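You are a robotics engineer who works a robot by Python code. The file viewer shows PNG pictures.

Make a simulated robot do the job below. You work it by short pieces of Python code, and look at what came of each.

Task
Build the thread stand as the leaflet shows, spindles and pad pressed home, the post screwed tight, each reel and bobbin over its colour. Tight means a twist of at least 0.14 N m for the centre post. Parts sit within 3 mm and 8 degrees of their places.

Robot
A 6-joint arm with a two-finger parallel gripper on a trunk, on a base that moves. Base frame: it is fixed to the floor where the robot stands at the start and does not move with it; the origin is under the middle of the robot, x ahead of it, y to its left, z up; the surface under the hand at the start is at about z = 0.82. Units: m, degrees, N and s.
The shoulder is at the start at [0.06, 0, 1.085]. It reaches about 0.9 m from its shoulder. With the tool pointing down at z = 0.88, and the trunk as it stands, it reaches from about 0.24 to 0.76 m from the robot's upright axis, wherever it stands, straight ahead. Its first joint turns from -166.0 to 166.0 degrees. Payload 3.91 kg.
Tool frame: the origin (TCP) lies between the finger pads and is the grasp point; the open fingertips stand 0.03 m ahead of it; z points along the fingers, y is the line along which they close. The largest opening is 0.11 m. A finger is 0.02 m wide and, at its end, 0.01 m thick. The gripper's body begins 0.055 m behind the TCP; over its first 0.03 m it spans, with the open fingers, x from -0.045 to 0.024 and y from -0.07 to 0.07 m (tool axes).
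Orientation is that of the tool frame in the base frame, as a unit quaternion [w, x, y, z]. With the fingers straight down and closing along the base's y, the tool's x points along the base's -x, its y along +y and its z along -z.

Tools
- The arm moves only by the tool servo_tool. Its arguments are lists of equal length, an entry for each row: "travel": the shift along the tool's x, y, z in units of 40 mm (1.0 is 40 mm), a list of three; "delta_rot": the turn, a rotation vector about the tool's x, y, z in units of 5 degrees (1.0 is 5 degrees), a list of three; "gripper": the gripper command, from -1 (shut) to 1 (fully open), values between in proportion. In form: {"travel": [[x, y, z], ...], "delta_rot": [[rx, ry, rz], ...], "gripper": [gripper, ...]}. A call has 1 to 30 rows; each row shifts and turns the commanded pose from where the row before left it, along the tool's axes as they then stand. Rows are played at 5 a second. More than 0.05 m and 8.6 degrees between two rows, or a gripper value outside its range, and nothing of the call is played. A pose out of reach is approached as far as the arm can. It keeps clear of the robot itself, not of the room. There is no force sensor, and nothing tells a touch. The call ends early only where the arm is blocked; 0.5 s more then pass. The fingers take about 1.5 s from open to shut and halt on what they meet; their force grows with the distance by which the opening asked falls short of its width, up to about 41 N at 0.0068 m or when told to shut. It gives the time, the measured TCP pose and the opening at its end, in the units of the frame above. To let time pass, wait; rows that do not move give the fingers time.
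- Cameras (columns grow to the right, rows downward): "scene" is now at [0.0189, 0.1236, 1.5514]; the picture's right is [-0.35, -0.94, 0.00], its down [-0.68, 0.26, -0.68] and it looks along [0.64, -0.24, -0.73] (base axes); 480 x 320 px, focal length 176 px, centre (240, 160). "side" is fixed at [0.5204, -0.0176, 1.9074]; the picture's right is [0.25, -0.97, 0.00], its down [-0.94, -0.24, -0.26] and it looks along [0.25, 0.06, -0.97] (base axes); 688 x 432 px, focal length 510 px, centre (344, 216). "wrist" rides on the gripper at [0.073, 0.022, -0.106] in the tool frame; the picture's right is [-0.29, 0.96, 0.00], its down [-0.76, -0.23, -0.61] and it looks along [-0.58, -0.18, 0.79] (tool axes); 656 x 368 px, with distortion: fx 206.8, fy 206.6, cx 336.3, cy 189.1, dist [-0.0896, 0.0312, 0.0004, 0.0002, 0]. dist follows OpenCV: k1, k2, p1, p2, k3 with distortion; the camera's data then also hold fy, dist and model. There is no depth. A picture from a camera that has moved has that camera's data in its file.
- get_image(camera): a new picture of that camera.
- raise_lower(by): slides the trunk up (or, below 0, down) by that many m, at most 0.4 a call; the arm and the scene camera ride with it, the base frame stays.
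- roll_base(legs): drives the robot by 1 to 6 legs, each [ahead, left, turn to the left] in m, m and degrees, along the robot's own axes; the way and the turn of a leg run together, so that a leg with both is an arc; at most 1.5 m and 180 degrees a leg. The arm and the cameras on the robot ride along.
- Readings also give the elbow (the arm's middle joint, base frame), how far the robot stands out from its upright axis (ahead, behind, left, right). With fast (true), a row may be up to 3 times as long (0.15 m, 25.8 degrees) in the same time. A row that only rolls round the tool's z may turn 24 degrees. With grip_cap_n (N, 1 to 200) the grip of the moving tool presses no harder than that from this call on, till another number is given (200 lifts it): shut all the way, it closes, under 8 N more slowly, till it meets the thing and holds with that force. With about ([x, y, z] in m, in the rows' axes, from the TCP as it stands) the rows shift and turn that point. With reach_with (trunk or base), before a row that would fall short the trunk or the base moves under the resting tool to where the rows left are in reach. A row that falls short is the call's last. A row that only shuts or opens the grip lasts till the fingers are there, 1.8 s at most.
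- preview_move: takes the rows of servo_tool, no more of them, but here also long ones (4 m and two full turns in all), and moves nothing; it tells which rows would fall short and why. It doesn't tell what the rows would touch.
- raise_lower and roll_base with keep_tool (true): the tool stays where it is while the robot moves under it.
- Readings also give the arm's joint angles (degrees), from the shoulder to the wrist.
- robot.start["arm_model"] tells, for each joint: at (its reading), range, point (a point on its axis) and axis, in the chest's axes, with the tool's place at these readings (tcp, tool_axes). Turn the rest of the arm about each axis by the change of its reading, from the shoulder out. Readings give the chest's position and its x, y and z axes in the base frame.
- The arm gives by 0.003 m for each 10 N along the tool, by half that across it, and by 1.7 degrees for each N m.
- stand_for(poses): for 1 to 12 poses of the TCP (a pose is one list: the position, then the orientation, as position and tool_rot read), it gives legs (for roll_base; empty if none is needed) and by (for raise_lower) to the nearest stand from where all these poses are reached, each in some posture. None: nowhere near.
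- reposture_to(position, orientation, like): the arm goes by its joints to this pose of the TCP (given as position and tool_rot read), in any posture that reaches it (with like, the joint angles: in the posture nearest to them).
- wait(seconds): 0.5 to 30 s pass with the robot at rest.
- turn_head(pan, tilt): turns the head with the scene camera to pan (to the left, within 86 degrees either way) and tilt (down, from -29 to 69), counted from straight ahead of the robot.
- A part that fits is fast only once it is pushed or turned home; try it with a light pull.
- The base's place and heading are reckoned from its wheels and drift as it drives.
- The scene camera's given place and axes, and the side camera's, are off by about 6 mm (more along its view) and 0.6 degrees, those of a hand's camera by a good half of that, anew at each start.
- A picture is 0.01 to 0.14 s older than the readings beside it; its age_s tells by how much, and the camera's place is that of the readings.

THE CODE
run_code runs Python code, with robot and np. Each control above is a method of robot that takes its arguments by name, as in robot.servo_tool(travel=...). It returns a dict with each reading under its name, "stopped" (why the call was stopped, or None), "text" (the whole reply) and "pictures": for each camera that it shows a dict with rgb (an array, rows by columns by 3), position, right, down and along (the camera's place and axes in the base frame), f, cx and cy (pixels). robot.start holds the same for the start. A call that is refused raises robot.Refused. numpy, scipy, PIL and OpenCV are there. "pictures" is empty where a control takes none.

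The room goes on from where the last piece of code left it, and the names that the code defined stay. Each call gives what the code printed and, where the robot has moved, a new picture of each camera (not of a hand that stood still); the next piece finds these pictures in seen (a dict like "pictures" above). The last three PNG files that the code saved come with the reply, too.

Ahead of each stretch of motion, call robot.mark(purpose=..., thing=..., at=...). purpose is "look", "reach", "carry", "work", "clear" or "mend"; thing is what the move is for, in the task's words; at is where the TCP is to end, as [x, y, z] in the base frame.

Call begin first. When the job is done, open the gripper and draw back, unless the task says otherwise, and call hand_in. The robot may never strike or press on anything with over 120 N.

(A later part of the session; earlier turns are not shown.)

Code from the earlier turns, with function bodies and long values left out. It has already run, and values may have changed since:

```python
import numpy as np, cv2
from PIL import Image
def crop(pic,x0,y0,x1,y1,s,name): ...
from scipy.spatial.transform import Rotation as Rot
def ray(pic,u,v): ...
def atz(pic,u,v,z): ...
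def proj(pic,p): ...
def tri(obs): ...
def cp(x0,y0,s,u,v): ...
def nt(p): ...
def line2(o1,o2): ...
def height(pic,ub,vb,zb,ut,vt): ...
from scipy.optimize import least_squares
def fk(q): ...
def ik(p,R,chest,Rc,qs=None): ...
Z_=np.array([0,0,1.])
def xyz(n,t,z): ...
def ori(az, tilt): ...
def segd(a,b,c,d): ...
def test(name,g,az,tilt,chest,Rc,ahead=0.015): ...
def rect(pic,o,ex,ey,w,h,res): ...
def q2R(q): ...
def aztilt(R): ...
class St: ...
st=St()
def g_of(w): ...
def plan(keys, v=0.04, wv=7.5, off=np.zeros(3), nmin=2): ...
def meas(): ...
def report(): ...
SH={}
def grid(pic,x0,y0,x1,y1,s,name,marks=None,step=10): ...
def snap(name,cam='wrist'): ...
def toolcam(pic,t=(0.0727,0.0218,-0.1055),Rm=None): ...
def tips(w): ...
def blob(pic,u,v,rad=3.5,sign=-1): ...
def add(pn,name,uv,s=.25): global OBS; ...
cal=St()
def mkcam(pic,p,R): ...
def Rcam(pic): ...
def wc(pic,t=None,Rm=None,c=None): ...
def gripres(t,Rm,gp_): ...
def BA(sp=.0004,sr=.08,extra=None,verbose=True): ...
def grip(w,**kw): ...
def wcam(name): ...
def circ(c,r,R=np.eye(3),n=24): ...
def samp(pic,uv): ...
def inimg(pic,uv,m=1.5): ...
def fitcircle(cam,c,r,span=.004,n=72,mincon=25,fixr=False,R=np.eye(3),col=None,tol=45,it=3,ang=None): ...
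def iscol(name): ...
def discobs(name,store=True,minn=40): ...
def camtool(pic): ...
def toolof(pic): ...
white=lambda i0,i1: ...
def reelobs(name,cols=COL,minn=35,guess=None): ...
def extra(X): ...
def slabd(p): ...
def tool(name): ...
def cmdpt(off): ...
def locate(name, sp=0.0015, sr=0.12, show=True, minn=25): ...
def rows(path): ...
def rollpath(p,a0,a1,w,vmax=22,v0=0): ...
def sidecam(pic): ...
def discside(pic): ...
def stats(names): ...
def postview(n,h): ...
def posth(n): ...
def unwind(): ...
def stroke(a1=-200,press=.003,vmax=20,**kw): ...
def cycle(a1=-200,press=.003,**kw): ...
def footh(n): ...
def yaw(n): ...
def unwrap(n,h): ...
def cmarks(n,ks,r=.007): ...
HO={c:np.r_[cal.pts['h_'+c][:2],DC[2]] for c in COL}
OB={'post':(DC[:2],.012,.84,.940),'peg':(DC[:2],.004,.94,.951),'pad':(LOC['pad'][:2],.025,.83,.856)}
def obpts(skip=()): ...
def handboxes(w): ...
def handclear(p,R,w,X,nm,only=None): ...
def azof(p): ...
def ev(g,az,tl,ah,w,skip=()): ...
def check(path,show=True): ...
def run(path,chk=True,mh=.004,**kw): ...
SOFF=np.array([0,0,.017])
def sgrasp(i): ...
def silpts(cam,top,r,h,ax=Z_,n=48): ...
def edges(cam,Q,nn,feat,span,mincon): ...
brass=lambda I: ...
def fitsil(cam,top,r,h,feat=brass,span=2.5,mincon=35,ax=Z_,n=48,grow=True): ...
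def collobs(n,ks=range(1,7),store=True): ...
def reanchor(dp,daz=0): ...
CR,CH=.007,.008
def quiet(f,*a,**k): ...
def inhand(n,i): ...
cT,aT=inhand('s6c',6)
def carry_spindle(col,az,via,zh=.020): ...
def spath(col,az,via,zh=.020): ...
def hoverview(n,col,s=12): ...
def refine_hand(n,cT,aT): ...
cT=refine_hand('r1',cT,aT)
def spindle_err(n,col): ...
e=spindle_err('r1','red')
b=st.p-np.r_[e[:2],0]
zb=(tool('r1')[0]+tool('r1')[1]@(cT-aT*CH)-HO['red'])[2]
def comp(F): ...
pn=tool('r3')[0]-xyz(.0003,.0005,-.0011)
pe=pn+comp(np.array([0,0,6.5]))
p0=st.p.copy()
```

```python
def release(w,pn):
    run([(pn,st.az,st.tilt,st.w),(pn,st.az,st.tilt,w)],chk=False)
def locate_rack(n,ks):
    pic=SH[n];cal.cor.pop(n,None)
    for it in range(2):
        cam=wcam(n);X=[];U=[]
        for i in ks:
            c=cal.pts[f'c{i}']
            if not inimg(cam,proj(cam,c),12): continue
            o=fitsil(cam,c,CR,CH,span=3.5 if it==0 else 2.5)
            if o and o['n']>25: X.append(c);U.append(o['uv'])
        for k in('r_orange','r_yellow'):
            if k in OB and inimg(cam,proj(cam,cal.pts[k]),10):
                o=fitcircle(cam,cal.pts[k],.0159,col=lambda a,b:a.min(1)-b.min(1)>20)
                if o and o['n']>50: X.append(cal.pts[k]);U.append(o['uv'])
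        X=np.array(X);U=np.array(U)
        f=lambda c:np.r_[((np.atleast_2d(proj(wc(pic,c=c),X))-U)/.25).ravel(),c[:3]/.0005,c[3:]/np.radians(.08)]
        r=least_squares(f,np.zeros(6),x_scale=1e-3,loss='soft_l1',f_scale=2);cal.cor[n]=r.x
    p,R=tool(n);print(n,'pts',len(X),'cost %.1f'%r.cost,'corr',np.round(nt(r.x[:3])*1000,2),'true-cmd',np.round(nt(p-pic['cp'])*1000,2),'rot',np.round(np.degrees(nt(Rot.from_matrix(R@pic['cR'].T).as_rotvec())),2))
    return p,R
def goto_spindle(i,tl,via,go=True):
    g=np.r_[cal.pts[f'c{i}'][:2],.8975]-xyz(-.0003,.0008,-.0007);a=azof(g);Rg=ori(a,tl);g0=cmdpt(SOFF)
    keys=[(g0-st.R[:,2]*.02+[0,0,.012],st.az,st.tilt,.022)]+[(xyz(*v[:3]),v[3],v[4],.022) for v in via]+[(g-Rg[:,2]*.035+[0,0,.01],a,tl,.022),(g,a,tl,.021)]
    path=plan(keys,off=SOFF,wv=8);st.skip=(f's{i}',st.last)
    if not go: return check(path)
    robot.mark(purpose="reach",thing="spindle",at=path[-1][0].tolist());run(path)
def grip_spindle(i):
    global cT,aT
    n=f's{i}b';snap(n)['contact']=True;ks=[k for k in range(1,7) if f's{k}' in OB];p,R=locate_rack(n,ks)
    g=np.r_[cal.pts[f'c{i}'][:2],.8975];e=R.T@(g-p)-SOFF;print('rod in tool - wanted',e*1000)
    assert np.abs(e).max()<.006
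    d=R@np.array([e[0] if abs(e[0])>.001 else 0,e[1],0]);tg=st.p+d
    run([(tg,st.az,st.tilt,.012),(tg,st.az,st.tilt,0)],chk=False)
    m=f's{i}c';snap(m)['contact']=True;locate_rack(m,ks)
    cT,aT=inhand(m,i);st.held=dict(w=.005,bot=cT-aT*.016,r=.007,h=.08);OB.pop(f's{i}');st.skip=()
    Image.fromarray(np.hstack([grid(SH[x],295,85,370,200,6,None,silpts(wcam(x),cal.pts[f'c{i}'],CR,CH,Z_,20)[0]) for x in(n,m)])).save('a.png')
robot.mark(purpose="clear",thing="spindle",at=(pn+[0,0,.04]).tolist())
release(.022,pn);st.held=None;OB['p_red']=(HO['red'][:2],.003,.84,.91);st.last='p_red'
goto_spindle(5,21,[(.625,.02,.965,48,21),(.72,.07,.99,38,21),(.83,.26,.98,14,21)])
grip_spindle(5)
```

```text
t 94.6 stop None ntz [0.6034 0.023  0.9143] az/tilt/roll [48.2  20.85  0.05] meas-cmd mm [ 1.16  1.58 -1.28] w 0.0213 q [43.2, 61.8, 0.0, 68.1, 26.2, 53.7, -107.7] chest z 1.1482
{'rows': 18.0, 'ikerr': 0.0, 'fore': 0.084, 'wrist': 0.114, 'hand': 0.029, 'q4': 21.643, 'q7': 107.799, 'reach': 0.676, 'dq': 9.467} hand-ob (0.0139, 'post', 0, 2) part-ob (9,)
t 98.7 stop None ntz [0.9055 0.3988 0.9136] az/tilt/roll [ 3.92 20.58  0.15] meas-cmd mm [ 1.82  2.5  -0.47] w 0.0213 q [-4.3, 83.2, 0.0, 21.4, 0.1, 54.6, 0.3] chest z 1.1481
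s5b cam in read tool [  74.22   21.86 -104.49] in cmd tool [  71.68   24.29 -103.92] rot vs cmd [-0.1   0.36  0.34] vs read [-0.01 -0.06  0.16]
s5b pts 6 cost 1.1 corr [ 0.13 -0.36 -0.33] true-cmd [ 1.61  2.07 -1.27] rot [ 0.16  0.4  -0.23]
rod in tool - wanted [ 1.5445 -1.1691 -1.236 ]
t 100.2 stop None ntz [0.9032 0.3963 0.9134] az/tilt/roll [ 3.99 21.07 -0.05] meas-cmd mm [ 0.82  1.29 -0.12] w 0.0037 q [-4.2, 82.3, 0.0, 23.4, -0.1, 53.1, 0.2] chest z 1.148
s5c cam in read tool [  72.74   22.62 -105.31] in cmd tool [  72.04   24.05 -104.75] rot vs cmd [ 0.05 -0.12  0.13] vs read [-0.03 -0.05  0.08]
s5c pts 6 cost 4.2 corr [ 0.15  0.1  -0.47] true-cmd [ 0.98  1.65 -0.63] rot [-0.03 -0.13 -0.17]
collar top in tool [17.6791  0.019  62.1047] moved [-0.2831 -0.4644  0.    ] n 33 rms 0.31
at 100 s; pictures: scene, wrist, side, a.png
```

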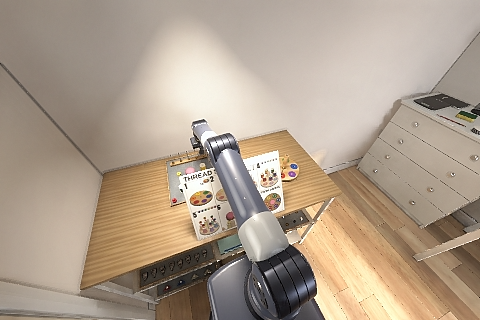

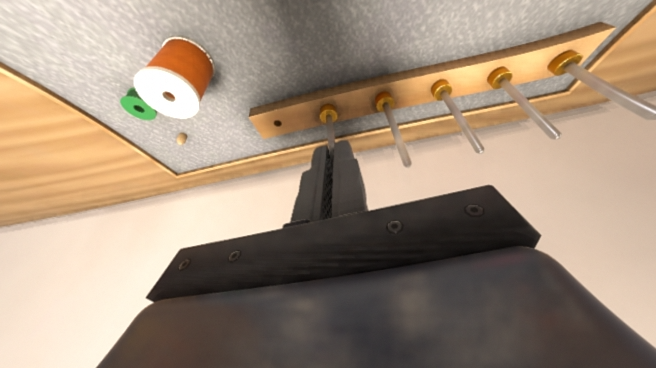

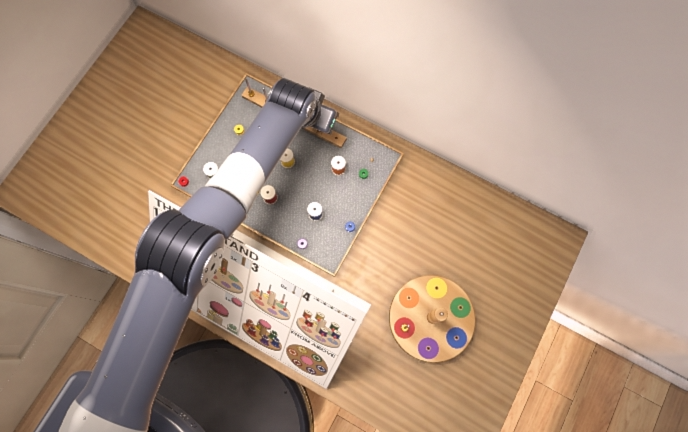

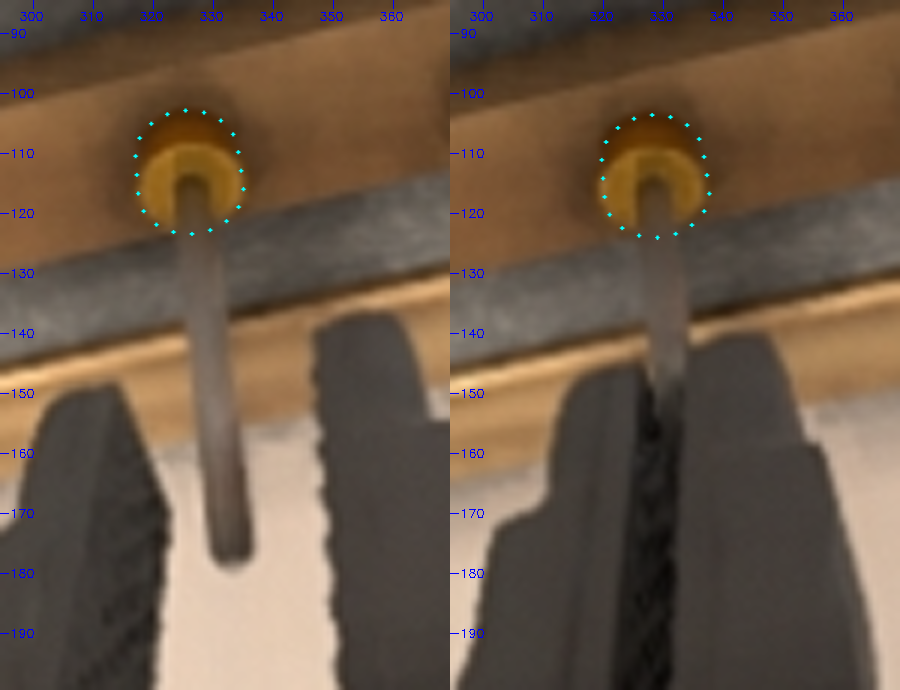

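```python
CB=np.array([0,0,-.001])
def adapt(n,gain=.75,rg=.4):
    p,R=tool(n);pic=SH[n];d=(p-pic['cp']-CB)*gain;d[2]*=.4
    reanchor(d,rg*np.degrees(Rot.from_matrix(R@pic['cR'].T).as_rotvec()[2]))
adapt('s5c',rg=.8)
def hover_spindle(col,az,via,go=True):
    global cT
    path=spath(col,az,via)
    if not go: return check(path)
    robot.mark(purpose="carry",thing="spindle",at=(path[-1][0]-[0,0,.02]).tolist());run(path)
    n=col+'1';snap(n)['contact']=True;locate(n);adapt(n)
    c2=refine_hand(n,cT,aT)
    if np.linalg.norm(c2-cT)<.0015: cT=c2
    else: print('!! in-hand shift large')
    Image.fromarray(hoverview(n,col,9)).save('b.png')
def seat_spindle(col):
    global pn
    n=col+'1';e=spindle_err(n,col);p,R=tool(n);zb=(p+R@(cT-aT*CH)-HO[col])[2];b=st.p-np.r_[e[:2],0]
    run(plan([(b-[0,0,zb-.013],st.az,st.tilt,0),(b-[0,0,zb-.003],st.az,st.tilt,0)],v=.005),chk=False)
    n=col+'2';snap(n)['contact']=True;p,R=locate(n);refine_hand(n,cT,aT);v2=hoverview(n,col,7);d=p+R@(cT-aT*CH)-HO[col]
    if d[2]>.0055 or np.linalg.norm(d[:2])>.0013: Image.fromarray(v2).save('c.png');print('NOT IN');return False
    p0=st.p.copy();pz=p-d*[.6,.6,1]-CB;pz[:2]=p0[:2]-.6*d[:2]
    robot.mark(purpose="work",thing="spindle",at=(pz+CB).tolist())
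    pe=pz+comp(np.array([0,0,-25.]))
    run([(p0+(pe-p0)*u,st.az,st.tilt,0) for u in(.15,.35,.55,.75,.92,1,1)],chk=False)
    n=col+'3';snap(n)['contact']=True;p3,R=locate(n);refine_hand(n,cT,aT);v3=hoverview(n,col,7)
    if (p3+R@(cT-aT*CH)-HO[col])[2]>.0015: Image.fromarray(np.hstack([v2,v3])).save('c.png');print('NOT HOME');return False
    pn=np.r_[pz[:2],p3[2]-CB[2]];pe=pn+comp(np.array([0,0,6.5]));p0=st.p.copy()
    run([(p0+(pe-p0)*u,st.az,st.tilt,0) for u in(.4,.8,1,1)],chk=False)
    n=col+'4';snap(n)['contact']=True;p4,R=locate(n);refine_hand(n,cT,aT);v4=hoverview(n,col,7)
    Image.fromarray(np.hstack([v2,v3,v4])).save('c.png');print('rise under pull mm %.2f'%((p4-p3)[2]*1000))
    return (p4-p3)[2]<.0006
hover_spindle('green',46,[(.85,.27,.915,12),(.77,.06,.915,38)])
```

```text
{'rows': 18.0, 'ikerr': 0.0, 'fore': 0.09, 'wrist': 0.17, 'hand': 0.094, 'q4': 22.756, 'q7': 94.986, 'reach': 0.674, 'dq': 9.748} hand-ob (0.0257, 's4', 3, 0) part-ob (0.033, 'r_orange', 4)
t 104.7 stop None ntz [ 0.6968 -0.061   0.9322] az/tilt/roll [46.22 20.63  0.47] meas-cmd mm [ 1.26 -1.28 -1.38] w 0.0037 q [42.8, 79.4, 0.0, 26.2, 21.4, 75.3, -94.6] chest z 1.1467
green1 cam in read tool [  72.13   22.59 -102.71] in cmd tool [  72.02   19.81 -102.11] rot vs cmd [-0.17  0.31  0.07] vs read [ 0.35 -0.07  0.1 ]
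green1 spots {'y': 72, 'g': 50, 'b': 41, 'r': 68, 'o': 27} cost 0.8 corr [ 0.27  0.52 -0.22] [ 0.   -0.07 -0.01] true-cmd [ 1.87 -0.4  -2.32] true-read [ 0.61  0.89 -0.94]
shift px [-0.13 -0.77] mm in tool [ 0.7   0.13 -0.26] n 38 rms 0.29 grow -0.24
collar bottom - hole [ 0.7255 -0.8373 18.6492] axis [0.0092 0.001  1.    ]
at 105 s; pictures: scene, wrist, side, b.png
```

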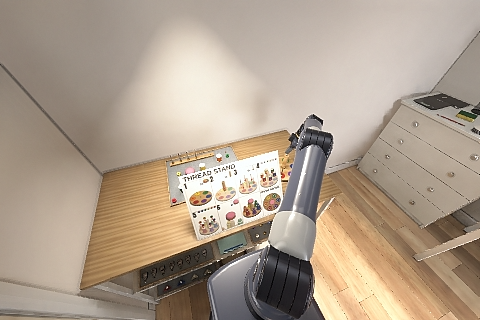

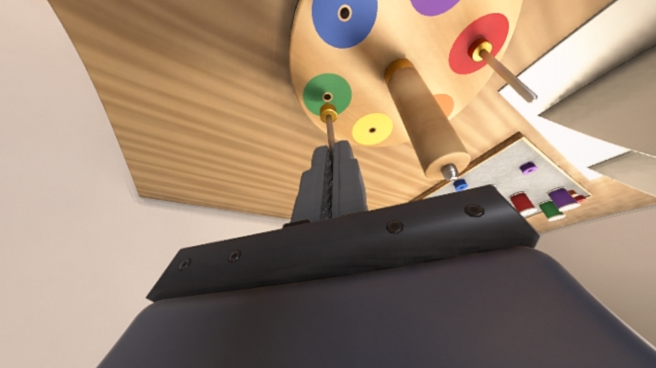

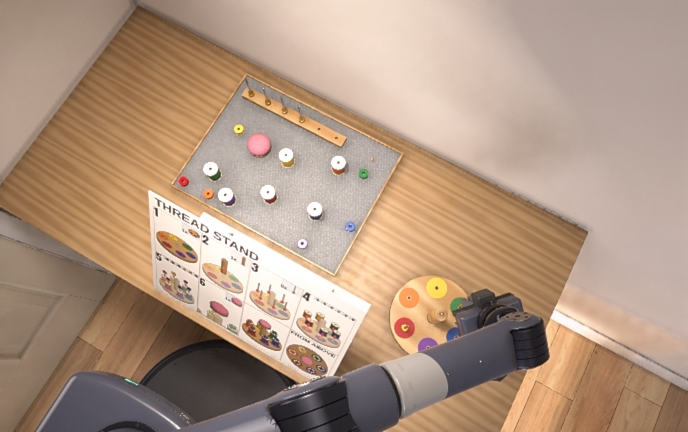

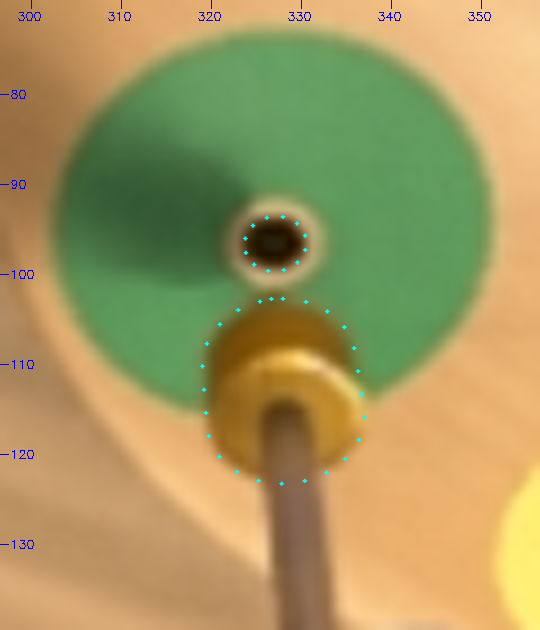

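```python
cT=cT-np.array([.0003,0,-.0001])
print(seat_spindle('green'))
```

```text
t 106.1 stop None ntz [ 0.6967 -0.0592  0.9174] az/tilt/roll [46.2  20.6   0.37] meas-cmd mm [ 0.67  0.24 -0.13] w 0.0037 q [42.8, 80.5, 0.0, 26.4, 21.5, 74.1, -95.1] chest z 1.1467
green2 cam in read tool [  74.31   22.   -104.8 ] in cmd tool [  73.03   20.93 -105.13] rot vs cmd [-0.27  0.35 -0.02] vs read [ 0.13 -0.05 -0.  ]
green2 spots {'y': 72, 'g': 59, 'b': 45, 'r': 68, 'o': 27} cost 1.2 corr [0.35 0.11 0.37] [ 0.03 -0.07 -0.05] true-cmd [ 0.75  0.05 -0.12] true-read [ 0.08 -0.19  0.01]
shift px [-0.1   0.15] mm in tool [-0.1  -0.12  0.04] n 42 rms 0.33 grow -0.15
collar bottom - hole [0.3376 0.1309 4.807 ] axis [0.0094 0.0014 1.    ]
t 107.6 stop None ntz [ 0.6951 -0.0593  0.9141] az/tilt/roll [46.11 21.05 -0.11] meas-cmd mm [-1.62 -0.69  7.52] w 0.0037 q [43.0, 80.8, 0.0, 26.8, 22.0, 73.2, -95.8] chest z 1.1468
green3 cam in read tool [  72.83   20.66 -104.57] in cmd tool [  71.78   21.36 -112.09] rot vs cmd [ 0.17 -0.09 -0.06] vs read [ 0.09 -0.04  0.05]
green3 spots {'y': 71, 'g': 61, 'b': 47, 'p': 25, 'r': 68, 'o': 28} cost 1.9 corr [ 0.06  0.12 -0.79] [-0.01 -0.09  0.04] true-cmd [-1.18 -0.83  6.45] true-read [ 0.44 -0.14 -1.06]
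shift px [-0.05  0.38] mm in tool [-0.32 -0.15  0.12] n 43 rms 0.31 grow -0.09
collar bottom - hole [-0.0815  0.051   0.4744] axis [-0.0022  0.0017  1.    ]
t 108.5 stop None ntz [ 0.6955 -0.0594  0.9141] az/tilt/roll [46.3  20.81  0.28] meas-cmd mm [-0.19  0.32 -1.76] w 0.0037 q [43.0, 80.7, 0.0, 26.8, 21.9, 73.5, -95.7] chest z 1.1474
green4 cam in read tool [  73.74   21.42 -104.62] in cmd tool [  73.98   20.95 -103.31] rot vs cmd [-0.21 -0.01  0.01] vs read [ 0.15 -0.2   0.15]
green4 spots {'y': 68, 'g': 61, 'b': 47, 'p': 25, 'r': 68, 'o': 28} cost 2.2 corr [ 0.43  0.19 -0.85] [-0.03 -0.12 -0.02] true-cmd [ 0.34  0.2  -2.88] true-read [ 0.53 -0.12 -1.12]
shift px [-0.12  0.42] mm in tool [-0.33 -0.21  0.13] n 43 rms 0.30 grow -0.09
collar bottom - hole [-0.1169  0.1311  0.4087] axis [ 0.004  -0.0007  1.    ]
rise under pull mm -0.05
True
at 109 s; pictures: scene, wrist, side, c.png
```

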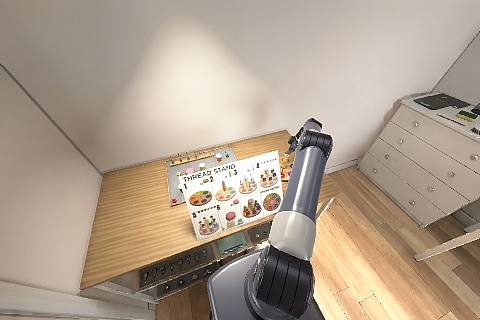

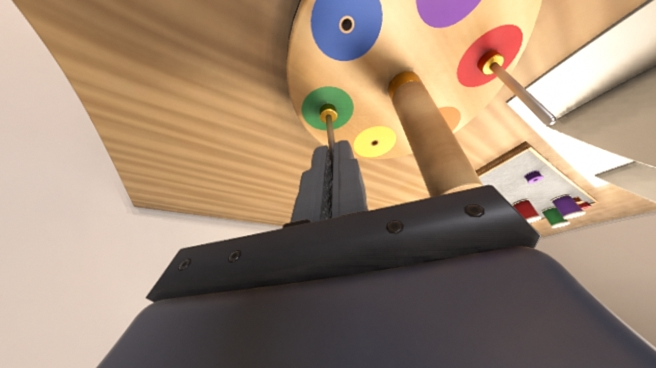

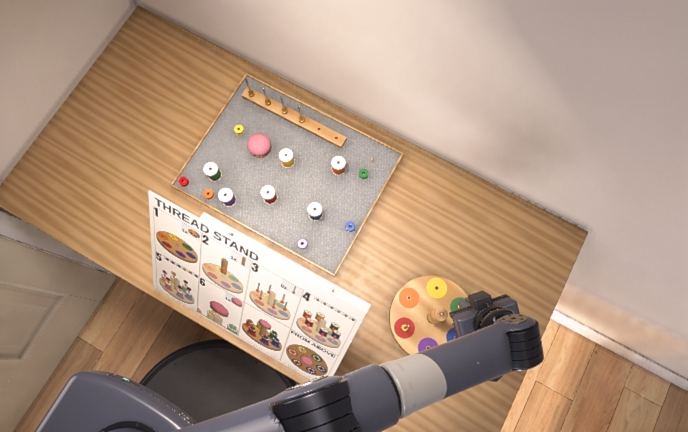

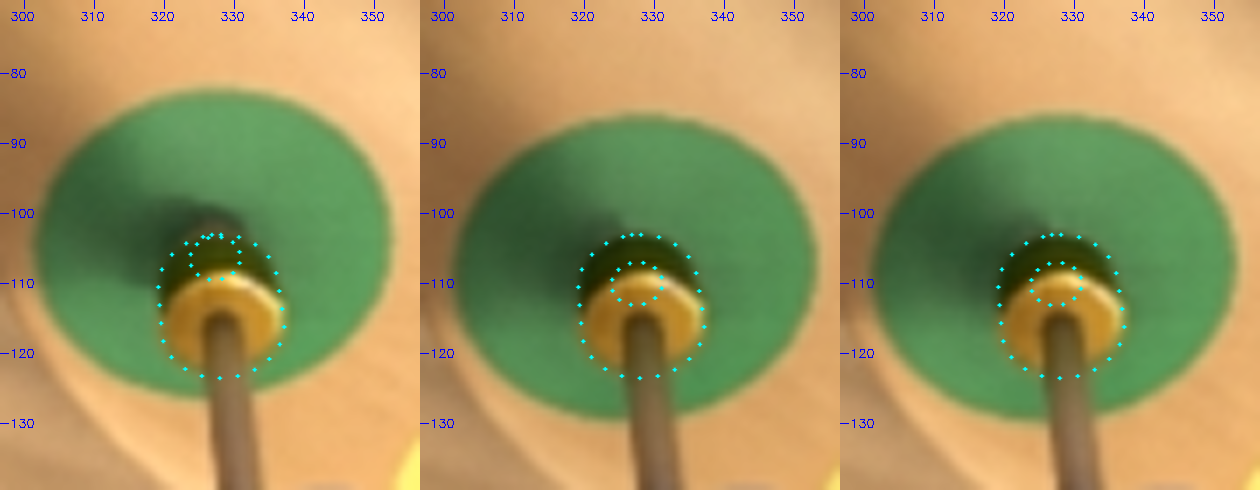

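```python
def hover_spindle(col,az,via,go=True):
    global cT
    path=spath(col,az,via)
    if not go: return check(path)
    robot.mark(purpose="carry",thing="spindle",at=(path[-1][0]-[0,0,.02]).tolist());run(path)
    n=col+'1';snap(n)['contact']=True;locate(n);adapt(n)
    c2=refine_hand(n,cT,aT)
    if np.linalg.norm(c2-cT)<.0015: cT=cT+(c2-cT)*[.4,.7,.4]
    else: print('!! in-hand shift large')
    Image.fromarray(hoverview(n,col,9)).save('b.png')
def letgo(col):
    robot.mark(purpose="clear",thing="spindle",at=(pn+[0,0,.04]).tolist())
    release(.022,pn);st.held=None;OB['p_'+col]=(HO[col][:2],.003,.84,.91);st.last='p_'+col
letgo('green')
goto_spindle(4,22.5,[(.715,-.03,.965,44,21),(.77,.09,.985,32,21),(.845,.30,.98,15,22)])
grip_spindle(4);adapt('s4c')
hover_spindle('orange',-112,[(.85,.33,.915,-15),(.75,.15,.915,-78)],go=False)
```

```text
t 109.2 stop None ntz [ 0.6954 -0.0596  0.9134] az/tilt/roll [46.32 20.84  0.39] meas-cmd mm [-0.46 -0.13 -0.64] w 0.0217 q [43.0, 80.8, 0.0, 26.5, 21.9, 73.8, -95.6] chest z 1.1476
{'rows': 19.0, 'ikerr': 0.0, 'fore': 0.083, 'wrist': 0.158, 'hand': 0.075, 'q4': 22.421, 'q7': 95.607, 'reach': 0.675, 'dq': 8.765} hand-ob (0.0176, 's3', 3, 18) part-ob (9,)
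t 114.0 stop None ntz [0.9042 0.4397 0.9132] az/tilt/roll [ 7.73 22.3   0.03] meas-cmd mm [ 0.61 -1.15 -0.71] w 0.0217 q [-7.4, 82.9, 0.0, 22.3, 0.2, 52.4, -0.4] chest z 1.1477
s4b cam in read tool [  72.56   22.96 -105.52] in cmd tool [  72.15   21.18 -105.  ] rot vs cmd [-0.04  0.18 -0.19] vs read [ 0.09 -0.02  0.05]
s4b pts 5 cost 3.2 corr [ 0.55 -0.03  0.54] true-cmd [ 1.15 -0.87 -0.12] rot [0.05 0.17 0.19]
rod in tool - wanted [1.2958 1.8085 0.076 ]
t 114.7 stop None ntz [0.9029 0.4419 0.9141] az/tilt/roll [ 7.73 22.3   0.03] meas-cmd mm [ 0.76 -0.63  0.68] w 0.0035 q [-7.6, 82.5, 0.0, 23.2, 0.1, 52.0, -0.2] chest z 1.1477
s4c cam in read tool [  72.48   22.16 -105.49] in cmd tool [  71.33   20.88 -106.16] rot vs cmd [-0.01  0.26 -0.11] vs read [0.12 0.06 0.14]
s4c pts 5 cost 1.3 corr [ 0.05 -0.17 -0.37] true-cmd [ 0.83 -0.81  0.31] rot [0.03 0.21 0.17]
collar top in tool [18.2512 -0.1187 62.9105] moved [0.1728 0.0506 0.    ] n 33 rms 0.32
{'rows': 21.0, 'ikerr': 0.0, 'fore': 0.09, 'wrist': 0.111, 'hand': 0.036, 'q4': 23.579, 'q7': 103.743, 'reach': 0.673, 'dq': 8.27} hand-ob (0.025, 's3', 3, 0) part-ob (0.0342, 's3', 1)
at 115 s; pictures: scene, wrist, side, a.png
```

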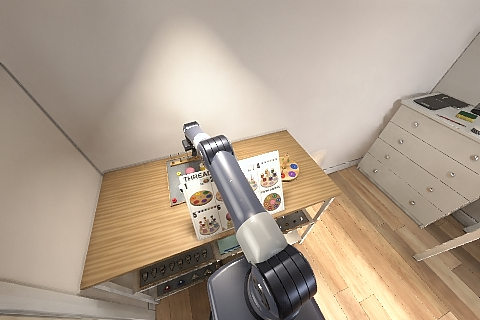

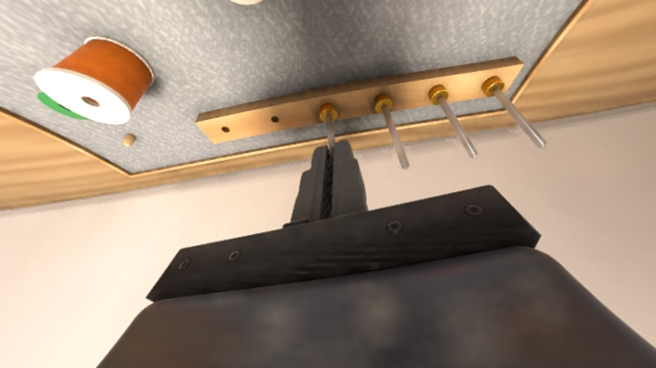

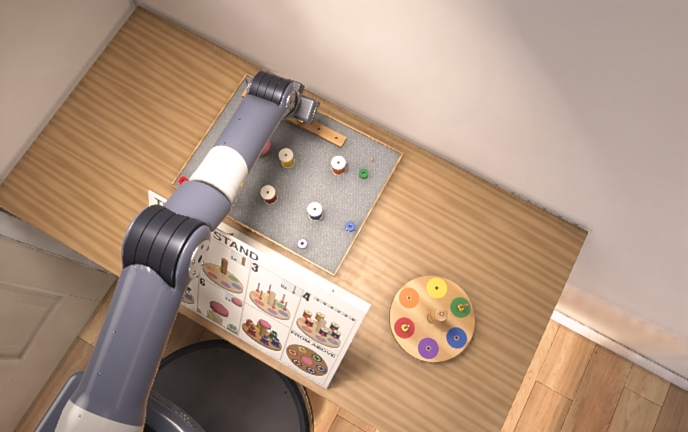

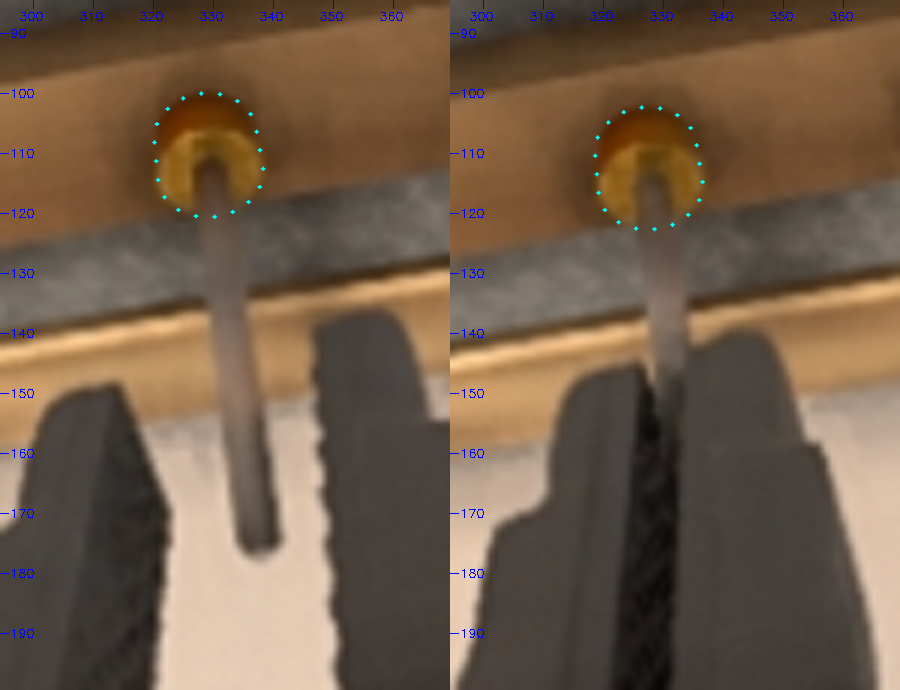

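```python
hover_spindle('orange',-112,[(.85,.33,.915,-15),(.75,.15,.915,-78)])
e=spindle_err('orange1','orange');print(nt(e)*1000)
if np.linalg.norm(e[:2])<.004: ok=seat_spindle('orange');print(ok)
```

```text
{'rows': 21.0, 'ikerr': 0.0, 'fore': 0.09, 'wrist': 0.111, 'hand': 0.036, 'q4': 23.579, 'q7': 103.743, 'reach': 0.673, 'dq': 8.27} hand-ob (0.025, 's3', 3, 0) part-ob (0.0342, 's3', 1)
t 120.0 stop None ntz [0.6672 0.0509 0.9324] az/tilt/roll [-111.85   22.38   -0.23] meas-cmd mm [-2.04 -2.24 -1.97] w 0.0035 q [21.9, 64.4, 0.0, 58.6, -26.1, 59.9, 103.7] chest z 1.1471
orange1 cam in read tool [  74.55   22.11 -106.6 ] in cmd tool [  72.54   21.06 -103.78] rot vs cmd [ 0.28 -0.02 -0.22] vs read [ 0.12 -0.14  0.01]
orange1 spots {'y': 72, 'b': 27, 'r': 68, 'o': 65} cost 0.6 corr [-0.2   0.37 -0.01] [-0.02 -0.03  0.04] true-cmd [-1.97 -1.28 -1.78] true-read [0.07 0.97 0.19]
shift px [ 0.67 -0.53] mm in tool [ 0.29  0.67 -0.12] n 29 rms 0.33 grow -0.49
collar bottom - hole [-1.7424 -1.1628 19.2114] axis [0.0059 0.0006 1.    ]
[-1.7897 -1.1676 11.2115]
t 121.4 stop None ntz [0.6703 0.0547 0.918 ] az/tilt/roll [-111.95   22.39   -0.21] meas-cmd mm [0.81 1.35 0.07] w 0.0035 q [21.7, 66.2, 0.0, 58.0, -26.4, 59.0, 104.5] chest z 1.1472
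orange2 cam in read tool [  73.4    21.01 -104.4 ] in cmd tool [  74.62   21.54 -105.13] rot vs cmd [ 0.34 -0.02 -0.08] vs read [ 0.14 -0.13 -0.01]
orange2 spots {'y': 72, 'b': 25, 'r': 56, 'o': 68} cost 1.5 corr [-0.55 -1.04  0.33] [-0.01 -0.01  0.11] true-cmd [-0.05  0.46  0.07] true-read [-0.86 -0.88  0.  ]
shift px [-0.39 -0.4 ] mm in tool [ 0.45 -0.18 -0.19] n 20 rms 0.11 grow -0.35
collar bottom - hole [0.4655 0.7858 4.6211] axis [0.0062 0.0006 1.    ]
t 122.9 stop None ntz [0.6687 0.0537 0.9146] az/tilt/roll [-111.83   22.43   -0.13] meas-cmd mm [-0.01  2.02  7.17] w 0.0035 q [21.8, 66.8, 0.0, 57.7, -26.5, 58.6, 104.6] chest z 1.1473
orange3 cam in read tool [  73.2    22.43 -105.13] in cmd tool [  72.1    21.63 -112.53] rot vs cmd [ 0.15  0.   -0.18] vs read [ 0.07 -0.07 -0.04]
orange3 spots {'y': 72, 'b': 27, 'r': 53, 'o': 68} cost 0.8 corr [ 0.1  -0.89 -0.7 ] [-0.02 -0.03  0.04] true-cmd [0.28 1.13 6.35] true-read [ 0.3  -0.89 -0.82]
shift px [-0.57 -0.45] mm in tool [ 0.55 -0.29 -0.22] n 21 rms 0.09 grow -0.33
collar bottom - hole [ 0.1769 -0.3106  0.3984] axis [0.0042 0.0015 1.    ]
t 123.8 stop None ntz [0.6687 0.0538 0.9146] az/tilt/roll [-111.83   22.43   -0.13] meas-cmd mm [-0.66  0.57 -1.98] w 0.0035 q [21.7, 66.5, 0.0, 58.1, -26.6, 58.4, 104.8] chest z 1.1467
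orange4 cam in read tool [  73.23   22.43 -105.04] in cmd tool [  74.18   21.57 -103.37] rot vs cmd [ 0.17 -0.04 -0.18] vs read [ 0.09 -0.11 -0.04]
orange4 spots {'y': 72, 'b': 27, 'r': 53, 'o': 67} cost 0.7 corr [ 0.11 -0.93 -0.7 ] [-0.02 -0.02  0.04] true-cmd [-0.37 -0.37 -2.82] true-read [ 0.29 -0.94 -0.83]
shift px [-0.43 -0.52] mm in tool [ 0.57 -0.17 -0.24] n 21 rms 0.12 grow -0.37
collar bottom - hole [ 0.1202 -0.2986  0.3937] axis [0.0045 0.0019 1.    ]
rise under pull mm -0.01
True
at 124 s; pictures: scene, wrist, side, b.png, c.png
```

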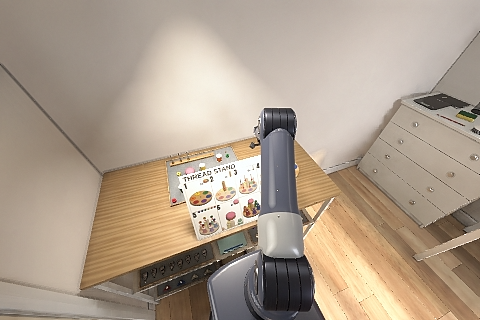

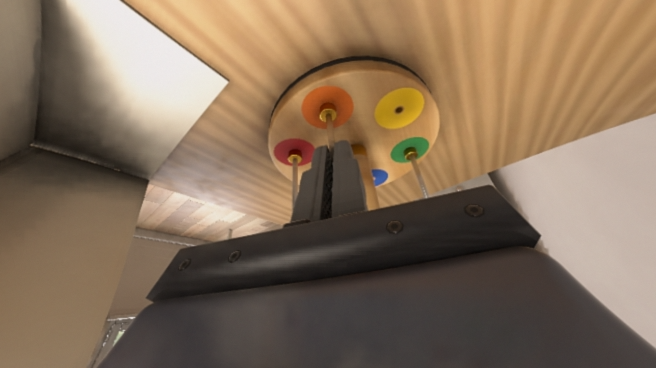

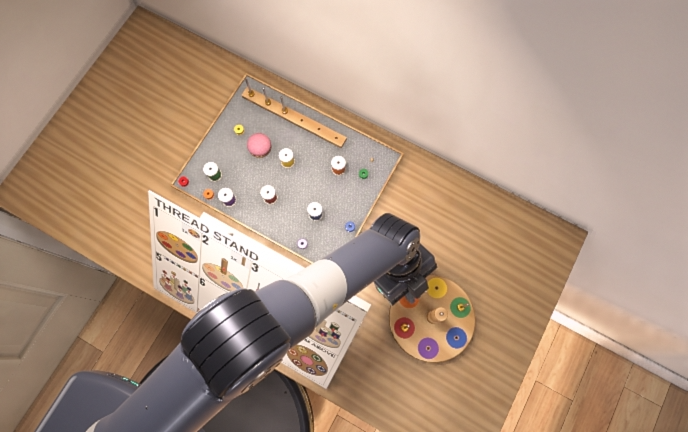

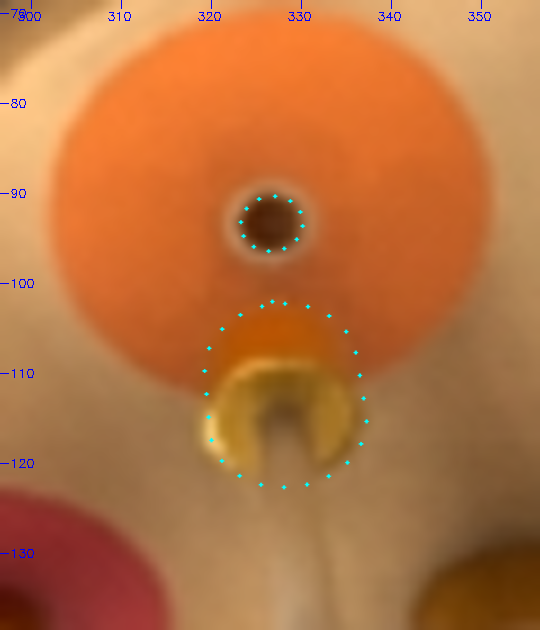

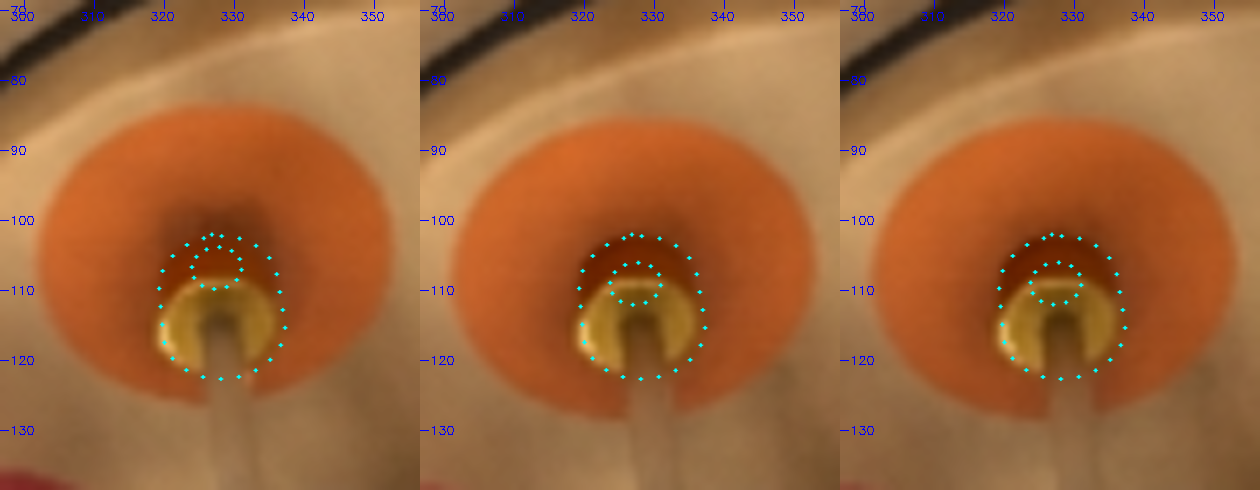

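```python
def adapt(n,gain=.5,rg=.3):
    p,R=tool(n);pic=SH[n];d=(p-pic['cp']-CB)*gain;d[2]*=.4
    reanchor(d,rg*np.degrees(Rot.from_matrix(R@pic['cR'].T).as_rotvec()[2]))
_se=spindle_err
def spindle_err(n,col): return _se(n,col)*[.8,.8,1]
letgo('orange')
goto_spindle(3,24.5,[(.70,.10,.965,-95,22.5),(.77,.22,.98,-55,23),(.85,.39,.975,-8,24)])
grip_spindle(3);adapt('s3c')
hover_spindle('yellow',-90,[(.86,.36,.915,-10),(.78,.13,.915,-62)])
print(nt(spindle_err('yellow1','yellow'))*1000)
```

```text
t 124.5 stop None ntz [0.6694 0.0532 0.9141] az/tilt/roll [-111.94   22.54   -0.16] meas-cmd mm [ 0.15  0.24 -0.68] w 0.0227 q [21.7, 66.5, 0.0, 58.0, -26.6, 58.5, 104.7] chest z 1.1469
{'rows': 21.0, 'ikerr': 0.0, 'fore': 0.08, 'wrist': 0.114, 'hand': 0.035, 'q4': 22.341, 'q7': 104.532, 'reach': 0.675, 'dq': 9.276} hand-ob (0.0179, 's2', 3, 20) part-ob (9,)
t 129.7 stop None ntz [0.9043 0.4865 0.9123] az/tilt/roll [10.65 24.37  0.1 ] meas-cmd mm [ 0.84  1.2  -1.37] w 0.0214 q [-10.9, 83.5, 0.0, 21.9, 0.2, 50.1, 0.1] chest z 1.1478
s3b cam in read tool [  73.96   20.95 -105.48] in cmd tool [  73.28   22.08 -103.98] rot vs cmd [-0.08  0.12  0.35] vs read [-0.04 -0.01  0.2 ]
s3b pts 3 cost 3.1 corr [0.65 0.15 0.82] true-cmd [ 1.16  0.93 -0.74] rot [ 0.18  0.13 -0.24]
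rod in tool - wanted [ 1.2859  0.111  -0.6347]
t 130.4 stop None ntz [0.9024 0.4863 0.9116] az/tilt/roll [10.65 24.26  0.1 ] meas-cmd mm [ 0.1   1.12 -1.54] w 0.004 q [-10.9, 83.2, 0.0, 22.7, 0.1, 49.7, 0.1] chest z 1.1478
s3c cam in read tool [  71.77   20.92 -103.82] in cmd tool [  71.64   22.12 -102.61] rot vs cmd [-0.01  0.08  0.23] vs read [ 0.03 -0.16  0.08]
s3c pts 3 cost 2.0 corr [ 0.04 -0.27  0.15] true-cmd [ 0.76  0.62 -1.68] rot [ 0.1   0.18 -0.2 ]
collar top in tool [19.0146  0.0766 60.3527] moved [0.3481 0.0021 0.    ] n 34 rms 0.35
{'rows': 19.0, 'ikerr': 0.0, 'fore': 0.086, 'wrist': 0.136, 'hand': 0.077, 'q4': 23.582, 'q7': 81.467, 'reach': 0.673, 'dq': 8.169} hand-ob (0.0256, 's2', 3, 0) part-ob (0.0347, 's2', 1)
t 134.7 stop None ntz [0.7111 0.0132 0.9316] az/tilt/roll [-89.92  24.36  -0.07] meas-cmd mm [-1.24  0.38 -0.47] w 0.0039 q [23.8, 68.1, 0.0, 51.4, -28.1, 53.7, 81.6] chest z 1.1469
yellow1 cam in read tool [  72.53   22.86 -104.44] in cmd tool [  72.86   21.55 -104.34] rot vs cmd [ 0.23 -0.09 -0.03] vs read [ 0.19 -0.23  0.07]
yellow1 spots {'y': 59, 'b': 29, 'p': 33, 'r': 68, 'o': 68} cost 1.7 corr [-0.36 -0.37  0.12] [-0.02 -0.04  0.04] true-cmd [-1.4  -0.26 -0.48] true-read [-0.16 -0.64 -0.01]
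shift px [-0.19 -0.31] mm in tool [ 0.33 -0.04 -0.15] n 29 rms 0.26 grow -0.54
collar bottom - hole [-1.5457 -0.0952 20.5133] axis [0.0041 0.0025 1.    ]
[-1.2626 -0.0918 12.5134]
at 135 s; pictures: scene, wrist, side, a.png, b.png
```

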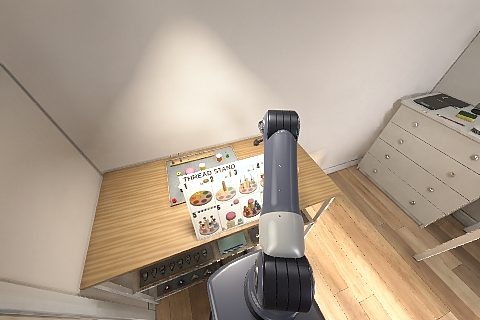

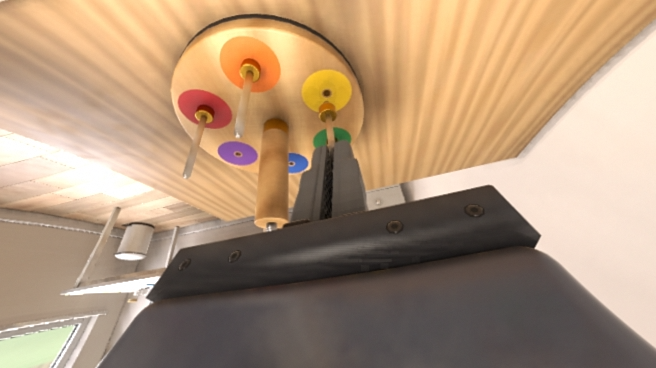

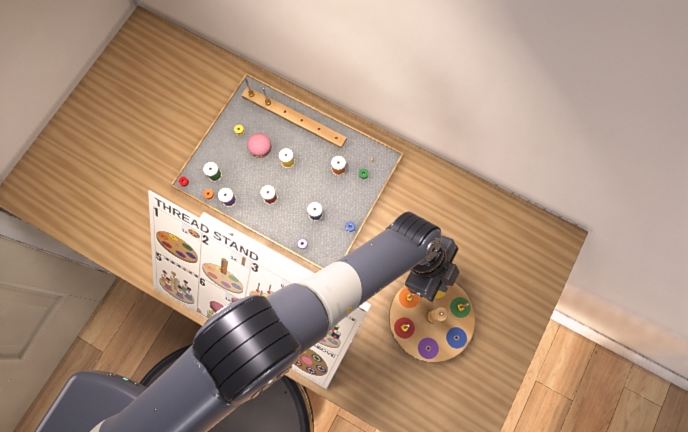

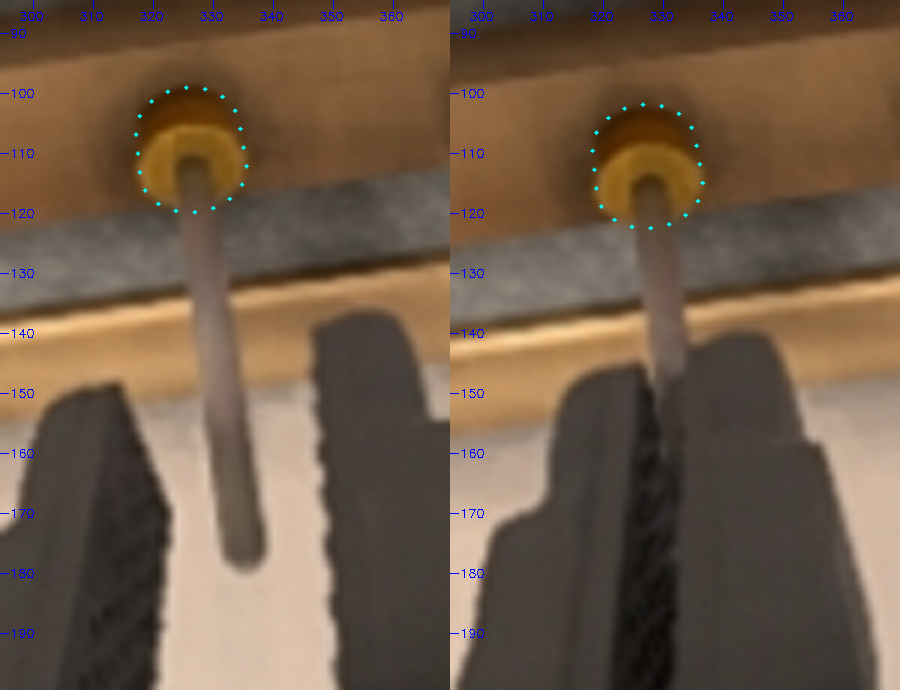

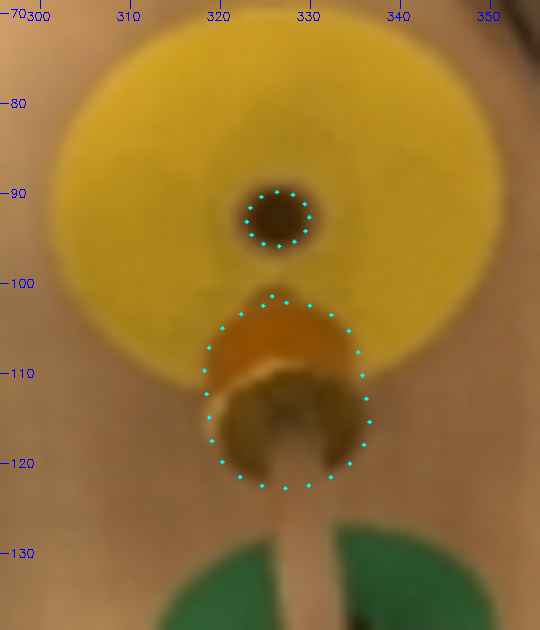

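```python
ok=seat_spindle('yellow');print(ok)
if ok:
    letgo('yellow')
    goto_spindle(2,27.5,[(.73,.07,.965,-76,24.5),(.79,.23,.98,-42,25),(.855,.43,.975,-1,27)])
    grip_spindle(2);adapt('s2c')
    hover_spindle('blue',8,[(.85,.38,.925,13),(.75,.08,.945,10),(.685,-.05,.94,8)],go=False)
```

```text
t 137.0 stop None ntz [0.7135 0.0141 0.9132] az/tilt/roll [-90.07  24.57  -0.35] meas-cmd mm [ 0.54  1.33 -1.46] w 0.0039 q [23.7, 70.4, 0.0, 50.3, -28.6, 52.8, 82.4] chest z 1.1468
yellow2 cam in read tool [  70.65   21.05 -104.9 ] in cmd tool [  72.61   22.16 -103.91] rot vs cmd [ 0.33 -0.16 -0.09] vs read [-0.03 -0.09 -0.02]
yellow2 spots {'y': 67, 'p': 33, 'r': 67, 'o': 69} cost 1.2 corr [ 0.12 -0.56 -0.03] [-0.02 -0.08  0.08] true-cmd [ 0.44  0.02 -1.33] true-read [-0.1  -1.31  0.13]
shift px [-0.41 -0.55] mm in tool [ 0.59 -0.13 -0.27] n 12 rms 0.08 grow -0.55
collar bottom - hole [ 0.664  -0.0151  2.2765] axis [0.0068 0.0047 1.    ]
t 138.5 stop None ntz [0.7118 0.0121 0.9118] az/tilt/roll [-89.93  24.2   -0.09] meas-cmd mm [-0.72  0.76  6.6 ] w 0.0039 q [23.8, 70.7, 0.0, 50.0, -28.4, 52.5, 82.2] chest z 1.1473
yellow3 cam in read tool [  74.56   22.92 -105.47] in cmd tool [  72.     22.19 -112.15] rot vs cmd [0.14 0.12 0.  ] vs read [ 0.08 -0.18  0.09]
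yellow3 spots {'y': 64, 'p': 31, 'r': 67, 'o': 68} cost 0.6 corr [ 0.4  -0.49 -0.54] [-0.03 -0.03  0.05] true-cmd [-0.04  0.78  5.92] true-read [ 0.68  0.02 -0.68]
shift px [-0.26 -0.44] mm in tool [ 0.45 -0.06 -0.21] n 19 rms 0.11 grow -0.35
collar bottom - hole [ 0.0204 -0.2895  0.0247] axis [ 0.0035 -0.0005  1.    ]
t 139.4 stop None ntz [0.7119 0.0121 0.9118] az/tilt/roll [-89.94  24.29  -0.16] meas-cmd mm [-0.62 -1.   -2.1 ] w 0.0039 q [23.7, 70.5, 0.0, 50.4, -28.5, 52.5, 82.5] chest z 1.1471
yellow4 cam in read tool [  74.48   23.   -105.54] in cmd tool [  74.09   22.48 -103.44] rot vs cmd [0.24 0.07 0.01] vs read [ 0.11 -0.14  0.12]
yellow4 spots {'y': 67, 'p': 31, 'r': 67, 'o': 69} cost 0.6 corr [ 0.37 -0.44 -0.55] [-0.04 -0.04  0.04] true-cmd [ 0.03 -0.92 -2.79] true-read [ 0.65  0.07 -0.68]
shift px [-0.33 -0.59] mm in tool [ 0.6  -0.07 -0.27] n 17 rms 0.09 grow -0.47
collar bottom - hole [-0.0103 -0.2951  0.0281] axis [0.0048 0.0007 1.    ]
rise under pull mm -0.01
True
t 140.1 stop None ntz [0.7137 0.0127 0.9126] az/tilt/roll [-90.08  24.41  -0.37] meas-cmd mm [ 1.19 -0.06  0.48] w 0.0217 q [23.7, 70.6, 0.0, 50.1, -28.4, 52.7, 82.3] chest z 1.1473
{'rows': 19.0, 'ikerr': 0.0, 'fore': 0.074, 'wrist': 0.135, 'hand': 0.067, 'q4': 22.06, 'q7': 82.238, 'reach': 0.676, 'dq': 9.776} hand-ob (0.0188, 's1', 2, 17) part-ob (9,)
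t 144.9 stop None ntz [0.9031 0.5288 0.9141] az/tilt/roll [13.8  27.54  0.03] meas-cmd mm [-0.02 -0.89  0.82] w 0.0217 q [-14.1, 83.7, 0.0, 22.4, 0.0, 46.2, 0.1] chest z 1.1464
s2b cam in read tool [  73.41   22.57 -103.69] in cmd tool [  73.23   22.15 -104.44] rot vs cmd [ 0.02 -0.19  0.19] vs read [-0.06 -0.15 -0.03]
s2b pts 2 cost 1.2 corr [ 0.37 -0.31 -0.04] true-cmd [ 0.4  -0.86  0.23] rot [ 0.07 -0.11 -0.22]
rod in tool - wanted [0.7164 1.7983 0.6964]
t 145.6 stop None ntz [0.9034 0.5309 0.9107] az/tilt/roll [14.05 27.54  0.08] meas-cmd mm [ 0.71 -0.59 -2.58] w 0.0039 q [-14.2, 83.6, 0.0, 22.6, -0.1, 46.2, 0.3] chest z 1.1464
s2c cam in read tool [  72.92   21.72 -106.34] in cmd tool [  73.7    20.85 -103.78] rot vs cmd [ 0.08 -0.14  0.04] vs read [ 0.16 -0.09  0.02]
s2c pts 2 cost 2.9 corr [ 0.58 -0.05  0.85] true-cmd [ 1.15 -0.81 -1.44] rot [ 0.06 -0.1  -0.04]
collar top in tool [23.1808  0.1445 59.3051] moved [0.1023 0.08   0.    ] n 34 rms 0.42
{'rows': 23.0, 'ikerr': 0.0, 'fore': 0.08, 'wrist': 0.122, 'hand': 0.035, 'q4': 22.706, 'q7': 78.382, 'reach': 0.675, 'dq': 8.382} hand-ob (0.0252, 's1', 3, 0) part-ob (0.02, 'p_green', 19)
at 146 s; pictures: scene, wrist, side, c.png, a.png
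```

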